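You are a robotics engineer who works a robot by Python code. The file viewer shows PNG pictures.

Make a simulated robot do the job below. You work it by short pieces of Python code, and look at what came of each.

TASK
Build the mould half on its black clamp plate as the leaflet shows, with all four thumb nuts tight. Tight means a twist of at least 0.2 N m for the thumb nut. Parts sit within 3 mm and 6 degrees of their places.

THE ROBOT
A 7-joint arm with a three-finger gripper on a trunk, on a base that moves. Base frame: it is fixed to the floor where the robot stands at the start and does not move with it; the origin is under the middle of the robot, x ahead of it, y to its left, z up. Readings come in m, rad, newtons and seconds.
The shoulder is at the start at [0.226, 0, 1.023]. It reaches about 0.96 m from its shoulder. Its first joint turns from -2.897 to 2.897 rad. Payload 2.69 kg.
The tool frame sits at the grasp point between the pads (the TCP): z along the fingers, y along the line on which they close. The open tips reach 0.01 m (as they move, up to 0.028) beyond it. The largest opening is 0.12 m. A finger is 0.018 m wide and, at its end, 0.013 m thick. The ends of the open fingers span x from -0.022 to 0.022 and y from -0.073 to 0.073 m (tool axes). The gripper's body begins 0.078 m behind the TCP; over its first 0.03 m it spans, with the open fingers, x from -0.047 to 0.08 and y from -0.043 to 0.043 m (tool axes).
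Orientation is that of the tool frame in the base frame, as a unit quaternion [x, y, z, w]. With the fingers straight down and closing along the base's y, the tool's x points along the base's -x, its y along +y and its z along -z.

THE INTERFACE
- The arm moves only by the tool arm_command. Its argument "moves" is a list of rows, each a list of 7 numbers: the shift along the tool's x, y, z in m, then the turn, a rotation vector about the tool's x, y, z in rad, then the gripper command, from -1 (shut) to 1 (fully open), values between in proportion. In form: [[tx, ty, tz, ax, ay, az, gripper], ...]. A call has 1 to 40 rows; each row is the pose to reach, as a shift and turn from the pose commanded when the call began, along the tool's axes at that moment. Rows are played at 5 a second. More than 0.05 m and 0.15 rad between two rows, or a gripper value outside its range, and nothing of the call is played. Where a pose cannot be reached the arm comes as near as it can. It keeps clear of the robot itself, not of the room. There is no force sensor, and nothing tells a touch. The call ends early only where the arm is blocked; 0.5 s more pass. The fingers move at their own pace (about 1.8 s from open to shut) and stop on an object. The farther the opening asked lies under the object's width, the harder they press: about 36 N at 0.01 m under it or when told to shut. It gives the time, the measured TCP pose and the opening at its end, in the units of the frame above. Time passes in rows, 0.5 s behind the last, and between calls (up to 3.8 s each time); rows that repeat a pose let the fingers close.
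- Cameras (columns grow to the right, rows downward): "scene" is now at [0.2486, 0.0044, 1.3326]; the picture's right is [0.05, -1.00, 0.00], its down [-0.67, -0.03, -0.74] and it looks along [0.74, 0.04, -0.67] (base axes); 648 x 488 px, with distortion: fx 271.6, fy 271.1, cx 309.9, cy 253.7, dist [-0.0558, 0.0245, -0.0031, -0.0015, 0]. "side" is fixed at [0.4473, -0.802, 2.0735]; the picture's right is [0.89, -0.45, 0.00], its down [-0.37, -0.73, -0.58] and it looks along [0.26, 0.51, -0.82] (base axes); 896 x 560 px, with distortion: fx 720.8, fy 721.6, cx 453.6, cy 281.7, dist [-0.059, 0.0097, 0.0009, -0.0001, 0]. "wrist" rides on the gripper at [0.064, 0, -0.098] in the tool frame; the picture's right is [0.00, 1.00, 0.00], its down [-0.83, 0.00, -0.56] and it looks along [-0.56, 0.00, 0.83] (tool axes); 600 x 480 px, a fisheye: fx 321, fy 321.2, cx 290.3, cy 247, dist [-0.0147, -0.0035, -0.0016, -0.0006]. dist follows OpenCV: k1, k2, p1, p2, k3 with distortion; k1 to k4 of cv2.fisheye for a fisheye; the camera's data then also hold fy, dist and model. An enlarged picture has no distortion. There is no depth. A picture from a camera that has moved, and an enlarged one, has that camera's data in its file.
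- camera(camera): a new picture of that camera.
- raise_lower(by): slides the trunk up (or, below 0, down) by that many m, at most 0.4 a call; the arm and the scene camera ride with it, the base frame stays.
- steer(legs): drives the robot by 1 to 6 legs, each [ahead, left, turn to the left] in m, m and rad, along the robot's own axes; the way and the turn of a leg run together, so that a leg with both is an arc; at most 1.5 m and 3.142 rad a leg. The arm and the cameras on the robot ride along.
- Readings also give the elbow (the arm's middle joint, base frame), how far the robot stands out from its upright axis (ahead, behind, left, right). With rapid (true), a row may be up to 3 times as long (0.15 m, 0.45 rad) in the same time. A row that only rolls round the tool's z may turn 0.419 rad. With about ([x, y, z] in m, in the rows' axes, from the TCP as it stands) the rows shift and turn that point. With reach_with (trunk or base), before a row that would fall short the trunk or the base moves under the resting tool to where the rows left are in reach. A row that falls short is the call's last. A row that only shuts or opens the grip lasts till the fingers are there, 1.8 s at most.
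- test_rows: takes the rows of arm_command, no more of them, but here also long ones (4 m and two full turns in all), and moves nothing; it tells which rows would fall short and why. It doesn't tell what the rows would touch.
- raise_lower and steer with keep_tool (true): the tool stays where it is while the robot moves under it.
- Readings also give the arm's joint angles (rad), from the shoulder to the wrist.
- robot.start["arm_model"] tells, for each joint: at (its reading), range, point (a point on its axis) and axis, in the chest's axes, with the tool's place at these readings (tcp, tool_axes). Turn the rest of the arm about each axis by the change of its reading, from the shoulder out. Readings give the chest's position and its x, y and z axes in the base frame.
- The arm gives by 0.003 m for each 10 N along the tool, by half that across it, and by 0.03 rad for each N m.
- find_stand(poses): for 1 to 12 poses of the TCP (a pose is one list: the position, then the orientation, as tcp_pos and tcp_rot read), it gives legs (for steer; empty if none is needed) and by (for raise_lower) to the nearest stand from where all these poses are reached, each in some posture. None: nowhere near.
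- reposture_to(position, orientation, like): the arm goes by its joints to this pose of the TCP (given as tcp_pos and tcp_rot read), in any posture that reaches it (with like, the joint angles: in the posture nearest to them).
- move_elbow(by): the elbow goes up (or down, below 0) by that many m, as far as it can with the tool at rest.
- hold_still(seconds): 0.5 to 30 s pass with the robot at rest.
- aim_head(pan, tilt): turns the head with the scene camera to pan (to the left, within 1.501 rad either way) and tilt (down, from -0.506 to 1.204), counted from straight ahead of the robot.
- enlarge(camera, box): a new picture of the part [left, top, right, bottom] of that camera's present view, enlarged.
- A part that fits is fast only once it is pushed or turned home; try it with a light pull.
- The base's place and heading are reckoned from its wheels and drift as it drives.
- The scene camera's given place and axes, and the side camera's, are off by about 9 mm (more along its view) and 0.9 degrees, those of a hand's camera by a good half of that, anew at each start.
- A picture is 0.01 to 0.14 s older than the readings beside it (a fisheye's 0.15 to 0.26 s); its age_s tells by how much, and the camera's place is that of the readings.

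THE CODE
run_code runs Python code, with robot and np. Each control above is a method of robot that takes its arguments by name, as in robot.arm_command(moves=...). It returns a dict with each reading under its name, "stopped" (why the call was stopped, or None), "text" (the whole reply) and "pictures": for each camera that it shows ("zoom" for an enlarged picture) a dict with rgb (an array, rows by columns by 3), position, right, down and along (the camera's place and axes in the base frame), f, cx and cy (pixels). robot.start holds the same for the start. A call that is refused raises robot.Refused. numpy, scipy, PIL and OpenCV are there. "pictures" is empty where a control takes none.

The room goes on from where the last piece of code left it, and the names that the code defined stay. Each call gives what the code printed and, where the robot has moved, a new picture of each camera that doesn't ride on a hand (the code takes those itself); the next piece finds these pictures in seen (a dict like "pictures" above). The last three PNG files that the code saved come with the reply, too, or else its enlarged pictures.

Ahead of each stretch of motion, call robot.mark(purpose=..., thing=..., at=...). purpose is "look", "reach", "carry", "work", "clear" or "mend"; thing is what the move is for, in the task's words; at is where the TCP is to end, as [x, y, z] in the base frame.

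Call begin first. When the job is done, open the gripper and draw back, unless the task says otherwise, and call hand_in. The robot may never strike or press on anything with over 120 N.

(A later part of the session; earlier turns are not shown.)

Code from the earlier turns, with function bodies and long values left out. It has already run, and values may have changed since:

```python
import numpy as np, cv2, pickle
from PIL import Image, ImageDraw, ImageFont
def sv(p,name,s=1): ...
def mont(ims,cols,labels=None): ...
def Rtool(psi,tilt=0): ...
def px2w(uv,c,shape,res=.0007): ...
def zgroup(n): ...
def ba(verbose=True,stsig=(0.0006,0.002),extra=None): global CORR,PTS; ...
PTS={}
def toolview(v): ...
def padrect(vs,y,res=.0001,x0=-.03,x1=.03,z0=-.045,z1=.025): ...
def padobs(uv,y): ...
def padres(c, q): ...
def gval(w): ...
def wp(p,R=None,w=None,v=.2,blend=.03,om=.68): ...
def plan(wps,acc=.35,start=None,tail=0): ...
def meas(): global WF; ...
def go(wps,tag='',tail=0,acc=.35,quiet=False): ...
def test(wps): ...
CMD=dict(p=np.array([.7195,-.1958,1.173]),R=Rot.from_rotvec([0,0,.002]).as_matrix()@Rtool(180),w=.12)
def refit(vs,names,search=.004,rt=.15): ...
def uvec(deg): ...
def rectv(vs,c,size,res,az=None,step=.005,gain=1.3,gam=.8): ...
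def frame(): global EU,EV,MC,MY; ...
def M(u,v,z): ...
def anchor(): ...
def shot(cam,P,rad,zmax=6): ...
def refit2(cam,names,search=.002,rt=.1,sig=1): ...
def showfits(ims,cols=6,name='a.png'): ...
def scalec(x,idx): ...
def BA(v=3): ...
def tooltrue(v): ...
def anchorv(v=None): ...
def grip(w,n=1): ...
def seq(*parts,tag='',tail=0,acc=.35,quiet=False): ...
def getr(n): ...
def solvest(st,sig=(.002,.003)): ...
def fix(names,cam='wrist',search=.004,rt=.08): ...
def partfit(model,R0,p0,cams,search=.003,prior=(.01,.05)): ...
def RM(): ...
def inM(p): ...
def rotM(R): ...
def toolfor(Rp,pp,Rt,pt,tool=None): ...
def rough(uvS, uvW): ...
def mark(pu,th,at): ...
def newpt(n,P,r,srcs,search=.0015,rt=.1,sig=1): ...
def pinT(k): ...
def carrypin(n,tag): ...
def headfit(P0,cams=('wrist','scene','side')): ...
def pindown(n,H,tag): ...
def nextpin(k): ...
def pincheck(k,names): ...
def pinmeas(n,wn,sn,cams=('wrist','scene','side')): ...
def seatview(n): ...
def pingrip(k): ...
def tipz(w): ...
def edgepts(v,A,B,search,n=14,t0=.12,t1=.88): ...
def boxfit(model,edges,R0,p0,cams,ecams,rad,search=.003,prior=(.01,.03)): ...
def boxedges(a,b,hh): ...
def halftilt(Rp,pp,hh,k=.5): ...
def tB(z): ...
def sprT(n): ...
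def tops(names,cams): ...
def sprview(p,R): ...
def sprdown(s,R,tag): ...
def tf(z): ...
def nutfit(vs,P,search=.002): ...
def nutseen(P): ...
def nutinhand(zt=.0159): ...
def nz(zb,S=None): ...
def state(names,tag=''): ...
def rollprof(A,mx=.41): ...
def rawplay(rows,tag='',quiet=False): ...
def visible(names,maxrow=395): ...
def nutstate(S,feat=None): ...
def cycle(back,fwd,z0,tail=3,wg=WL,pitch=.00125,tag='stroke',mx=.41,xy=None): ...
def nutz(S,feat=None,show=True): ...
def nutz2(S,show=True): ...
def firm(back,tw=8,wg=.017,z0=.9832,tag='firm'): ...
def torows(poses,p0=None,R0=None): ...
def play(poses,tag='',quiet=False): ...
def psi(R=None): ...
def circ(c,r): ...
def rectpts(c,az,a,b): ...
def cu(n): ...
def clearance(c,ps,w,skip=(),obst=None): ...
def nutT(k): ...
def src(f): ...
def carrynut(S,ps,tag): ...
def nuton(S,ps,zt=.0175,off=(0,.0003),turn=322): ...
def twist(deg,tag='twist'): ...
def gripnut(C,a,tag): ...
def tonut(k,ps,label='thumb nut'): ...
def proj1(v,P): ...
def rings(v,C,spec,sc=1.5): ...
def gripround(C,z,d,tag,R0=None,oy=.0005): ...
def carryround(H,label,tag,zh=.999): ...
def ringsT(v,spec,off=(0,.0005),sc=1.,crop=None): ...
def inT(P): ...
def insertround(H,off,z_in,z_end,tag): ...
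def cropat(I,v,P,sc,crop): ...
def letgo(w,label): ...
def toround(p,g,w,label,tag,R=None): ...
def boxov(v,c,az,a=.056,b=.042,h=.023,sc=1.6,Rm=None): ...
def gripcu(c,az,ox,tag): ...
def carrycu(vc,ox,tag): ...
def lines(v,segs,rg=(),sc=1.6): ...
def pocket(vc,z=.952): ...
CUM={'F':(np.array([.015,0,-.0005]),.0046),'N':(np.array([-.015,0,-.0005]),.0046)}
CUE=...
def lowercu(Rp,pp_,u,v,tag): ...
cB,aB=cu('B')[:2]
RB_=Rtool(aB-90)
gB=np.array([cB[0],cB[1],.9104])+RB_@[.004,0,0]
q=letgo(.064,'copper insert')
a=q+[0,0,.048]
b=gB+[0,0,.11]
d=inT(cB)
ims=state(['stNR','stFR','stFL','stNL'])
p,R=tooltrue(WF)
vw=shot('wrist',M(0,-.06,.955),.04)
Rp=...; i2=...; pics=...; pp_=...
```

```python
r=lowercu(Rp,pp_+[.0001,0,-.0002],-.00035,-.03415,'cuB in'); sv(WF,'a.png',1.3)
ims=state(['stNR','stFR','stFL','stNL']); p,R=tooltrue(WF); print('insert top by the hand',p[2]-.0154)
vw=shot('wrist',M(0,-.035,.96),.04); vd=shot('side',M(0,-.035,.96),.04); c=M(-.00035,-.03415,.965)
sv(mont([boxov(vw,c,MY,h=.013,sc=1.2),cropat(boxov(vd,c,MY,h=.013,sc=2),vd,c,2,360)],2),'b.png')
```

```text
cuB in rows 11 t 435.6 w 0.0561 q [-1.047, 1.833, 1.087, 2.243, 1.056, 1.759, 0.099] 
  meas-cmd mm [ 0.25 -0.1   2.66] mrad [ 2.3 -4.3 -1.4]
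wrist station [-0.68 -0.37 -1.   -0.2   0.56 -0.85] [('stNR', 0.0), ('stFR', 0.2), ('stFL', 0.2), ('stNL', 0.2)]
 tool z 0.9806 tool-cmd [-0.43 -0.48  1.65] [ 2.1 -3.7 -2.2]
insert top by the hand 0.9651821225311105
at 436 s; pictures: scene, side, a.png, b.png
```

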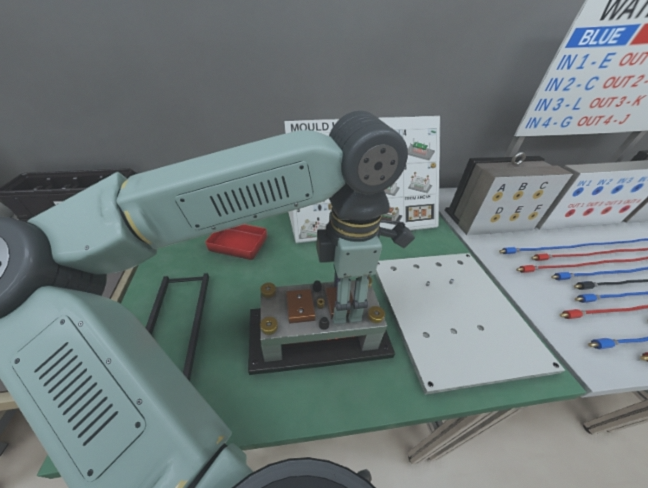

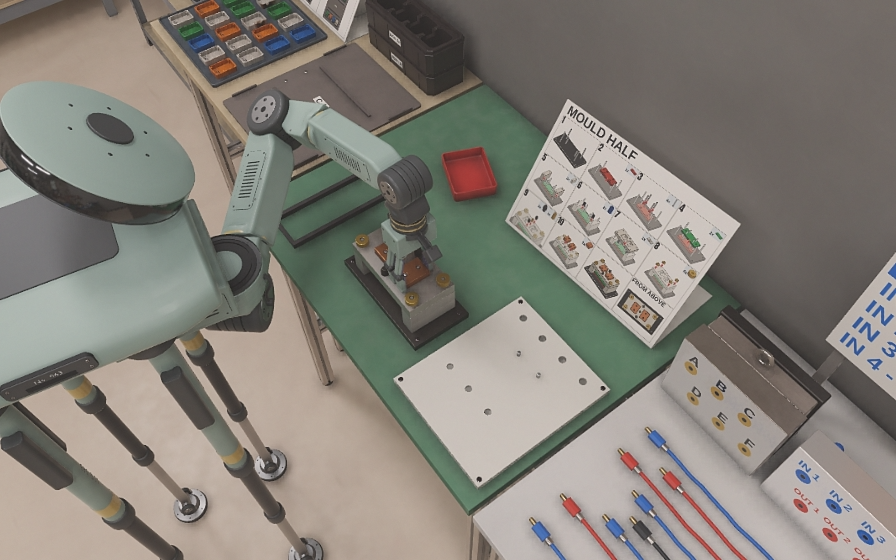

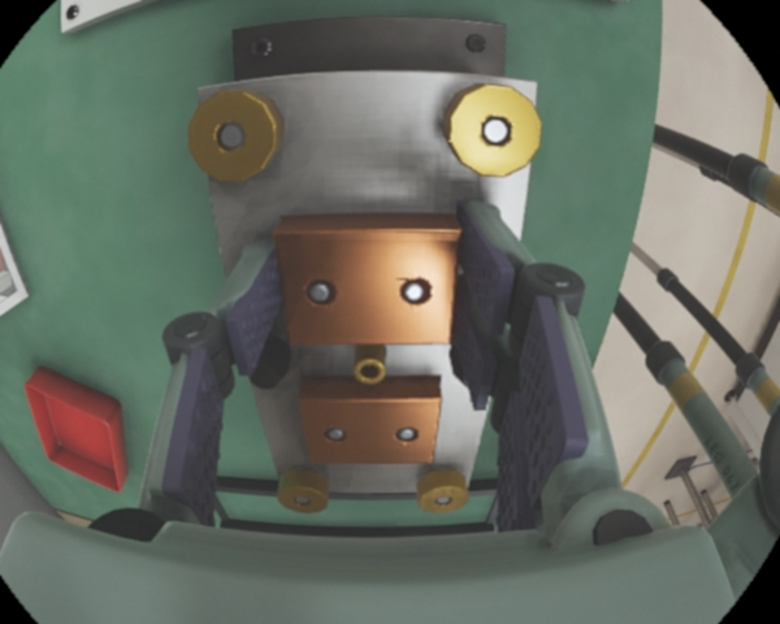

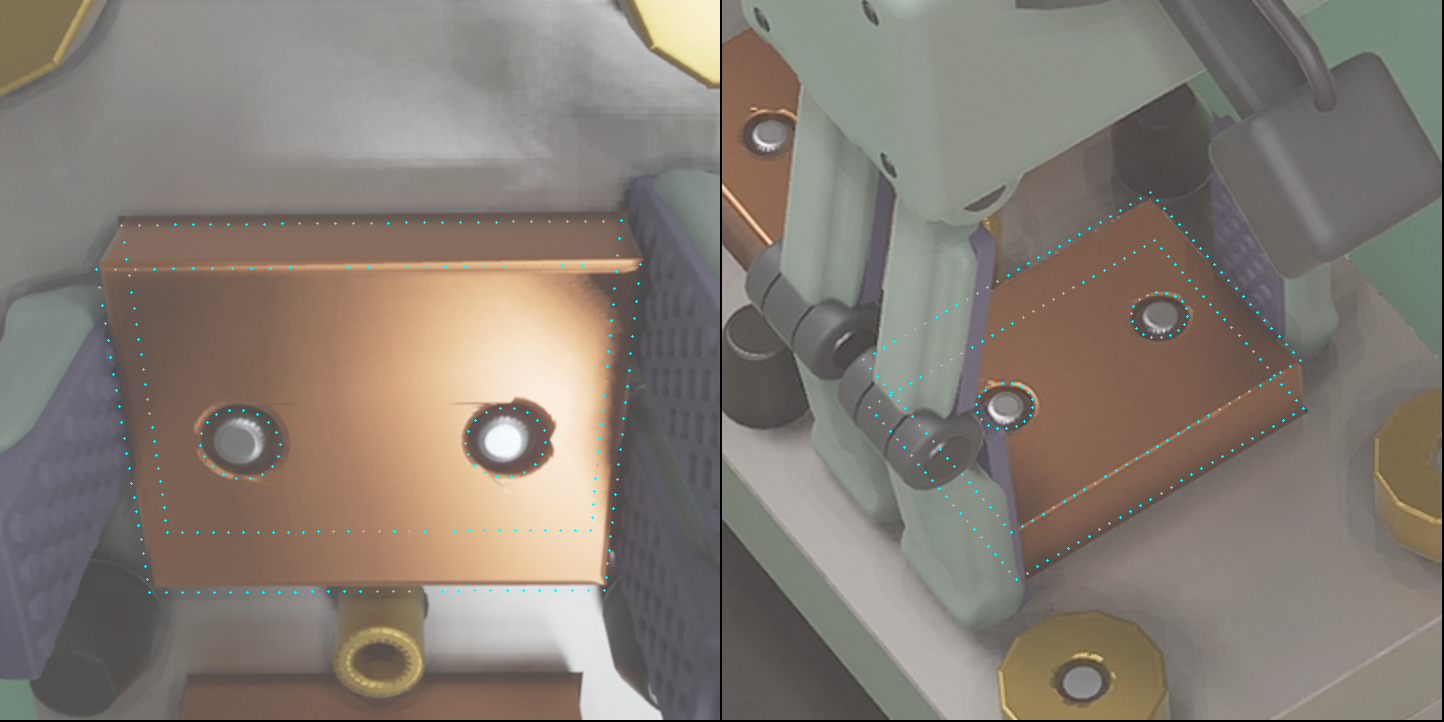

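```python
p,R=tooltrue(WF); q=np.array([*CMD['p'][:2],p[2]]); e=np.array([.69,.05,1.16]); mark('clear','mould half',e)
play([(q,CMD['R'],CMD['w']),(q,CMD['R'],.064)],'let go',quiet=True)
r=go([wp(q+[0,0,.022],v=.1,blend=.003),wp(q+[0,0,.08],blend=.04),wp(e,w=.11)],'back',tail=2)
sv(WF,'a.png',1.3)
```

```text
back rows 12 t 438.4 w 0.1099 q [-1.328, 2.026, 0.752, 1.979, 0.742, 2.009, 0.356] 
  meas-cmd mm [  6.68 -13.59 -14.44] mrad [ 3.  -2.3  3.8]
at 438 s; pictures: scene, side, a.png
```

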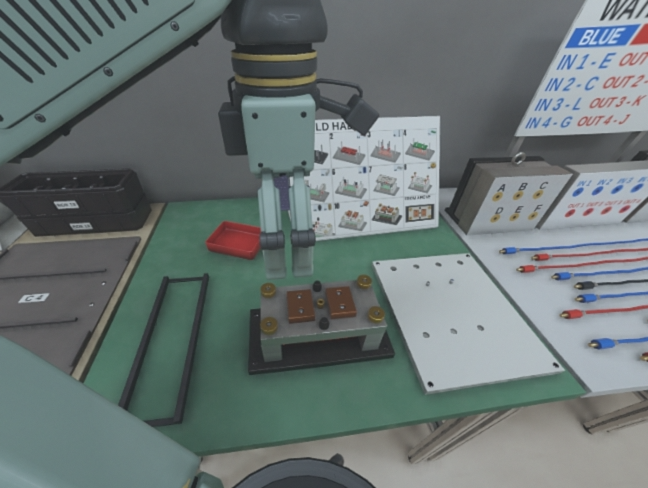

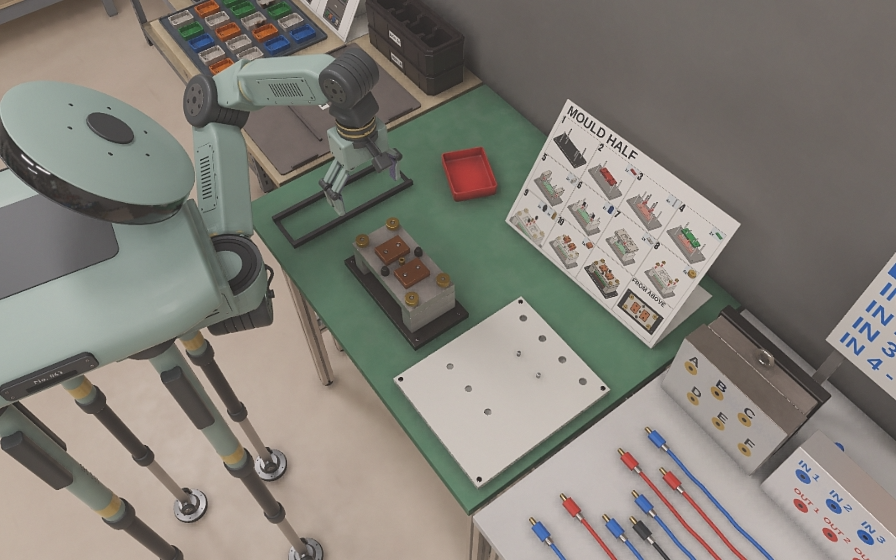

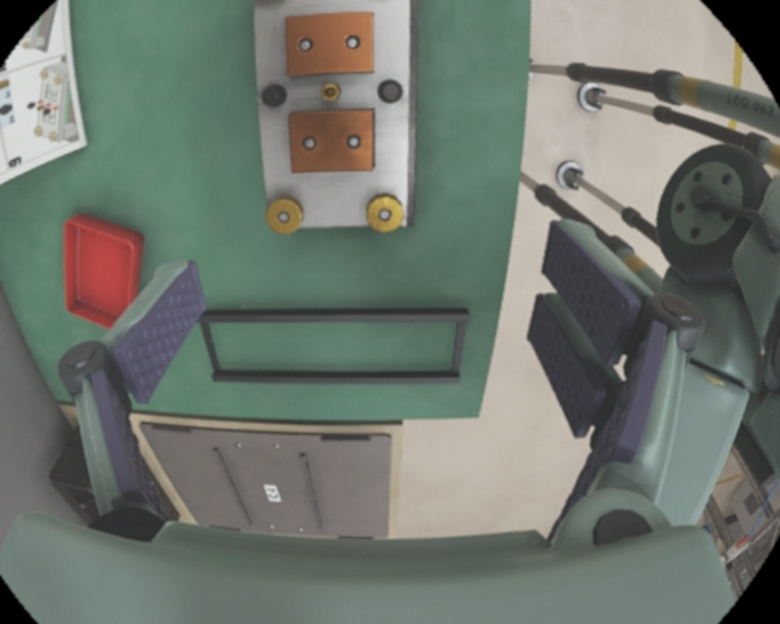

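```python
print(r['text'])
fix(['stNR','stNL','stFL','stFR','pp0','pp3','tsNL','tsNR'],cam='scene',search=.004)
vs=shot('scene',M(0,0,.925),.125); vd=shot('side',M(0,0,.925),.125)
sv(mont([Image.fromarray(vs['rgb']).resize((972,732)),Image.fromarray(vd['rgb']).resize((1165,732))],2),'a.png')
rg=[(PTS['hN']+[0,0,.016],.0055),(PTS['hF']+[0,0,.016],.0055),(PTS['hM']+[0,0,.012],.006)]+[(np.array([*PTS[n][:2],.967]),.0132) for n in('stNR','stNL','stFL','stFR')]
def top(vc): c=[M(-.00035+a*.028,vc+b*.021,.9645) for a,b in((-1,-1),(1,-1),(1,1),(-1,1))]; return [(c[i],c[(i+1)%4]) for i in range(4)]
vs2=shot('scene',M(0,0,.96),.1); vd2=shot('side',M(0,0,.96),.085)
sv(lines(vs2,top(.0338)+top(-.03415),rg,2),'b.png'); sv(lines(vd2,top(.0338)+top(-.03415),rg,1.6),'c.png')
```

```text
clock: 438.4
tcp_pos: [0.6978, 0.036, 1.1457]
tcp_rot: [0.764, -0.646, 0.0, 0.003]
width: 0.1099
joint angles: [-1.328, 2.026, 0.752, 1.979, 0.742, 2.009, 0.356]
elbow: [0.5179, 0.2957, 1.2031]
out of reach, approached as far as the arm can: row 8 (row 8: the arm would meet the robot's body; short by 0.006 m and 0.0 rad)
joints allow a turn about the tool's z of: [2.618, 0.0]
trunk travel left (down, up): [-0.6, 0.013]
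robot x, y, heading: [0.1944, -0.0006, -0.003]
stands out: [0.579, 0.306, 0.368, 0.306]
chest position: [0.3215, 0.0003, 1.0227]
chest axes: [[1.0, 0.0013, -0.0003], [-0.0013, 1.0, 0.0], [0.0003, 0.0, 1.0]]
head pan, tilt: [0.047, 0.74]
scene station [ 0.11  0.1  -0.07 -0.65  0.12 -0.49] [('stNR', 0.1), ('stNL', 0.1), ('stFL', 0.1), ('stFR', 0.1), ('pp0', 0.2), ('pp3', 0.1), ('tsNL', 0.1), ('tsNR', 0.1)]
at 438 s; pictures: b.png, c.png
```

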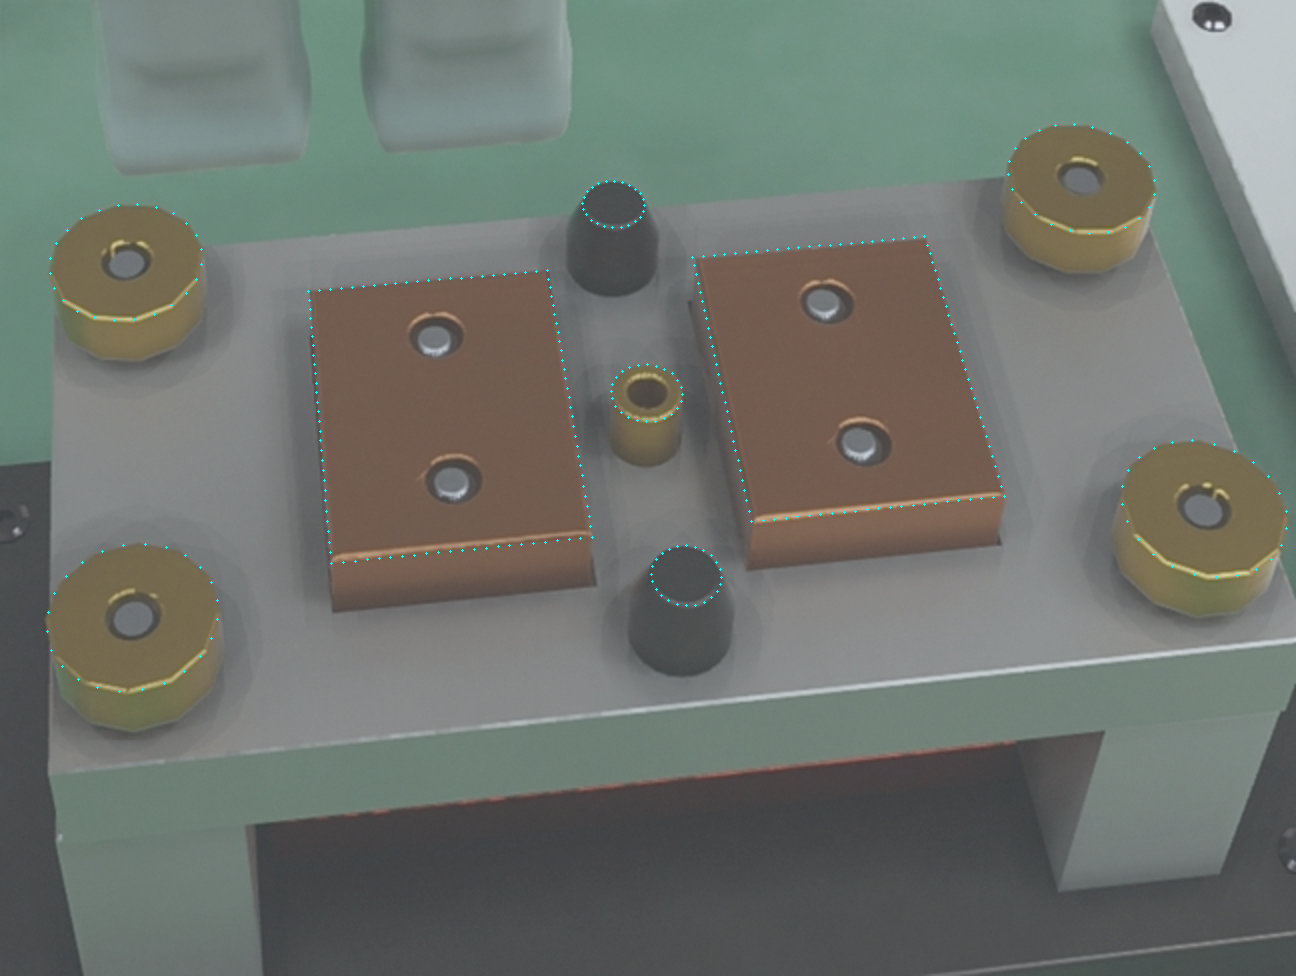

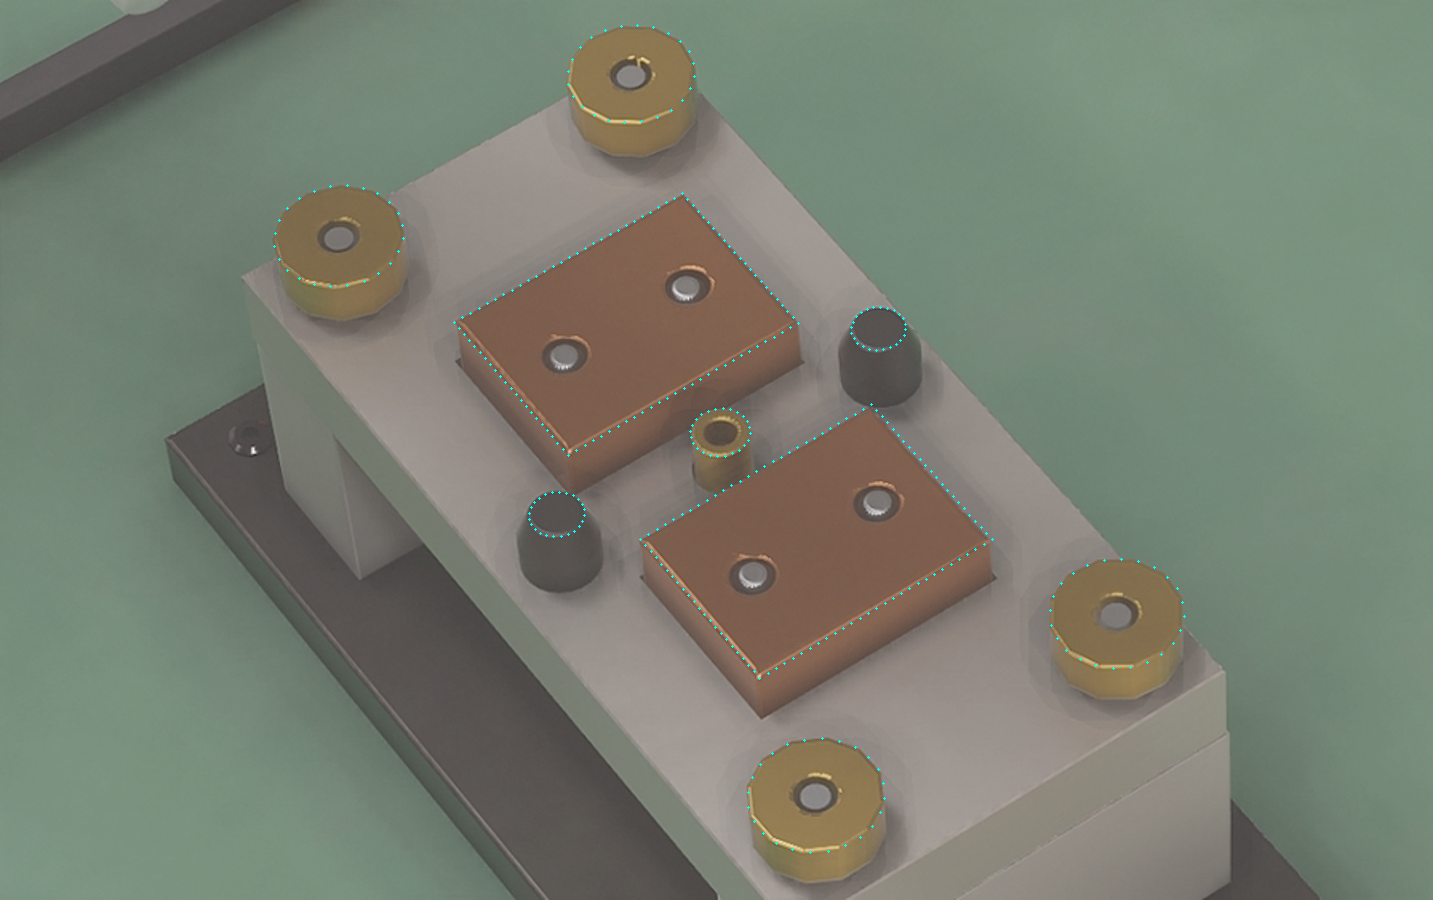

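```python
s0=robot.start['pictures']['side']['rgb']; s1=robot.camera(camera='side')['pictures']['side']['rgb']
sv(mont([Image.fromarray(s0),Image.fromarray(s1)],1),'a.png')
L=robot.enlarge(camera='scene',box=[280,110,450,246])['pictures']['zoom']['rgb']; L2=robot.enlarge(camera='side',box=[495,90,750,355])['pictures']['zoom']['rgb']
sv(Image.fromarray(L2).resize((1344,int(1344*L2.shape[0]/L2.shape[1]))),'b.png')
```

```text
at 438 s; pictures: a.png, b.png
```

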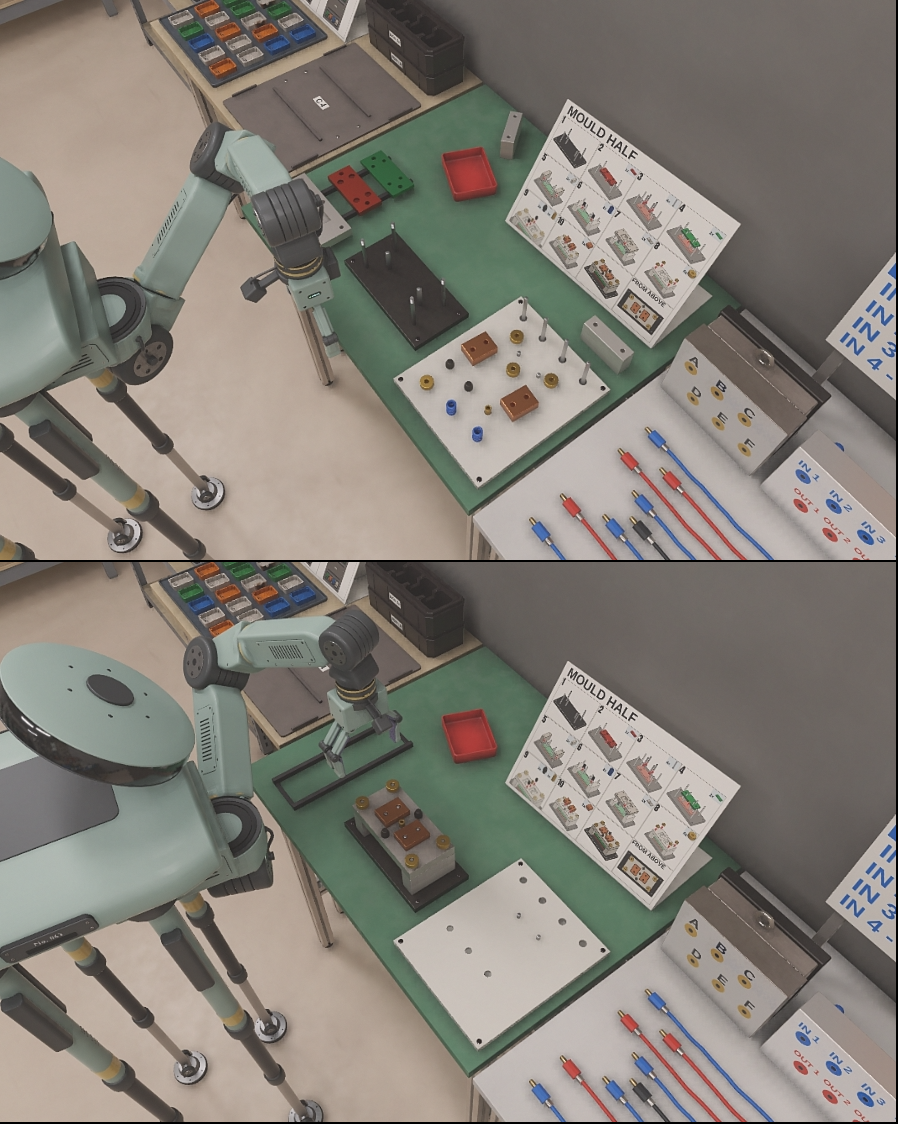

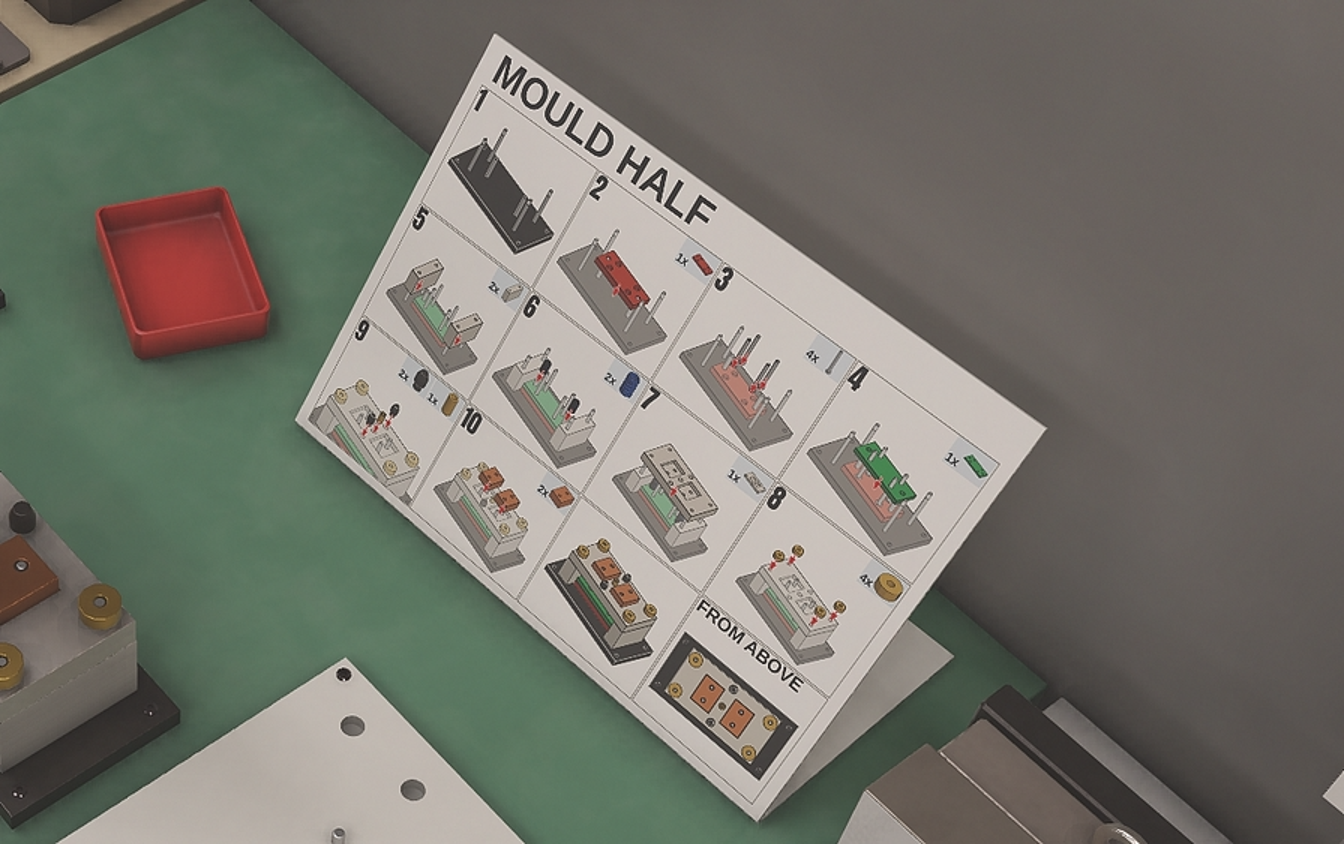

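Request:
hand_in()

```text
Handed in.
```

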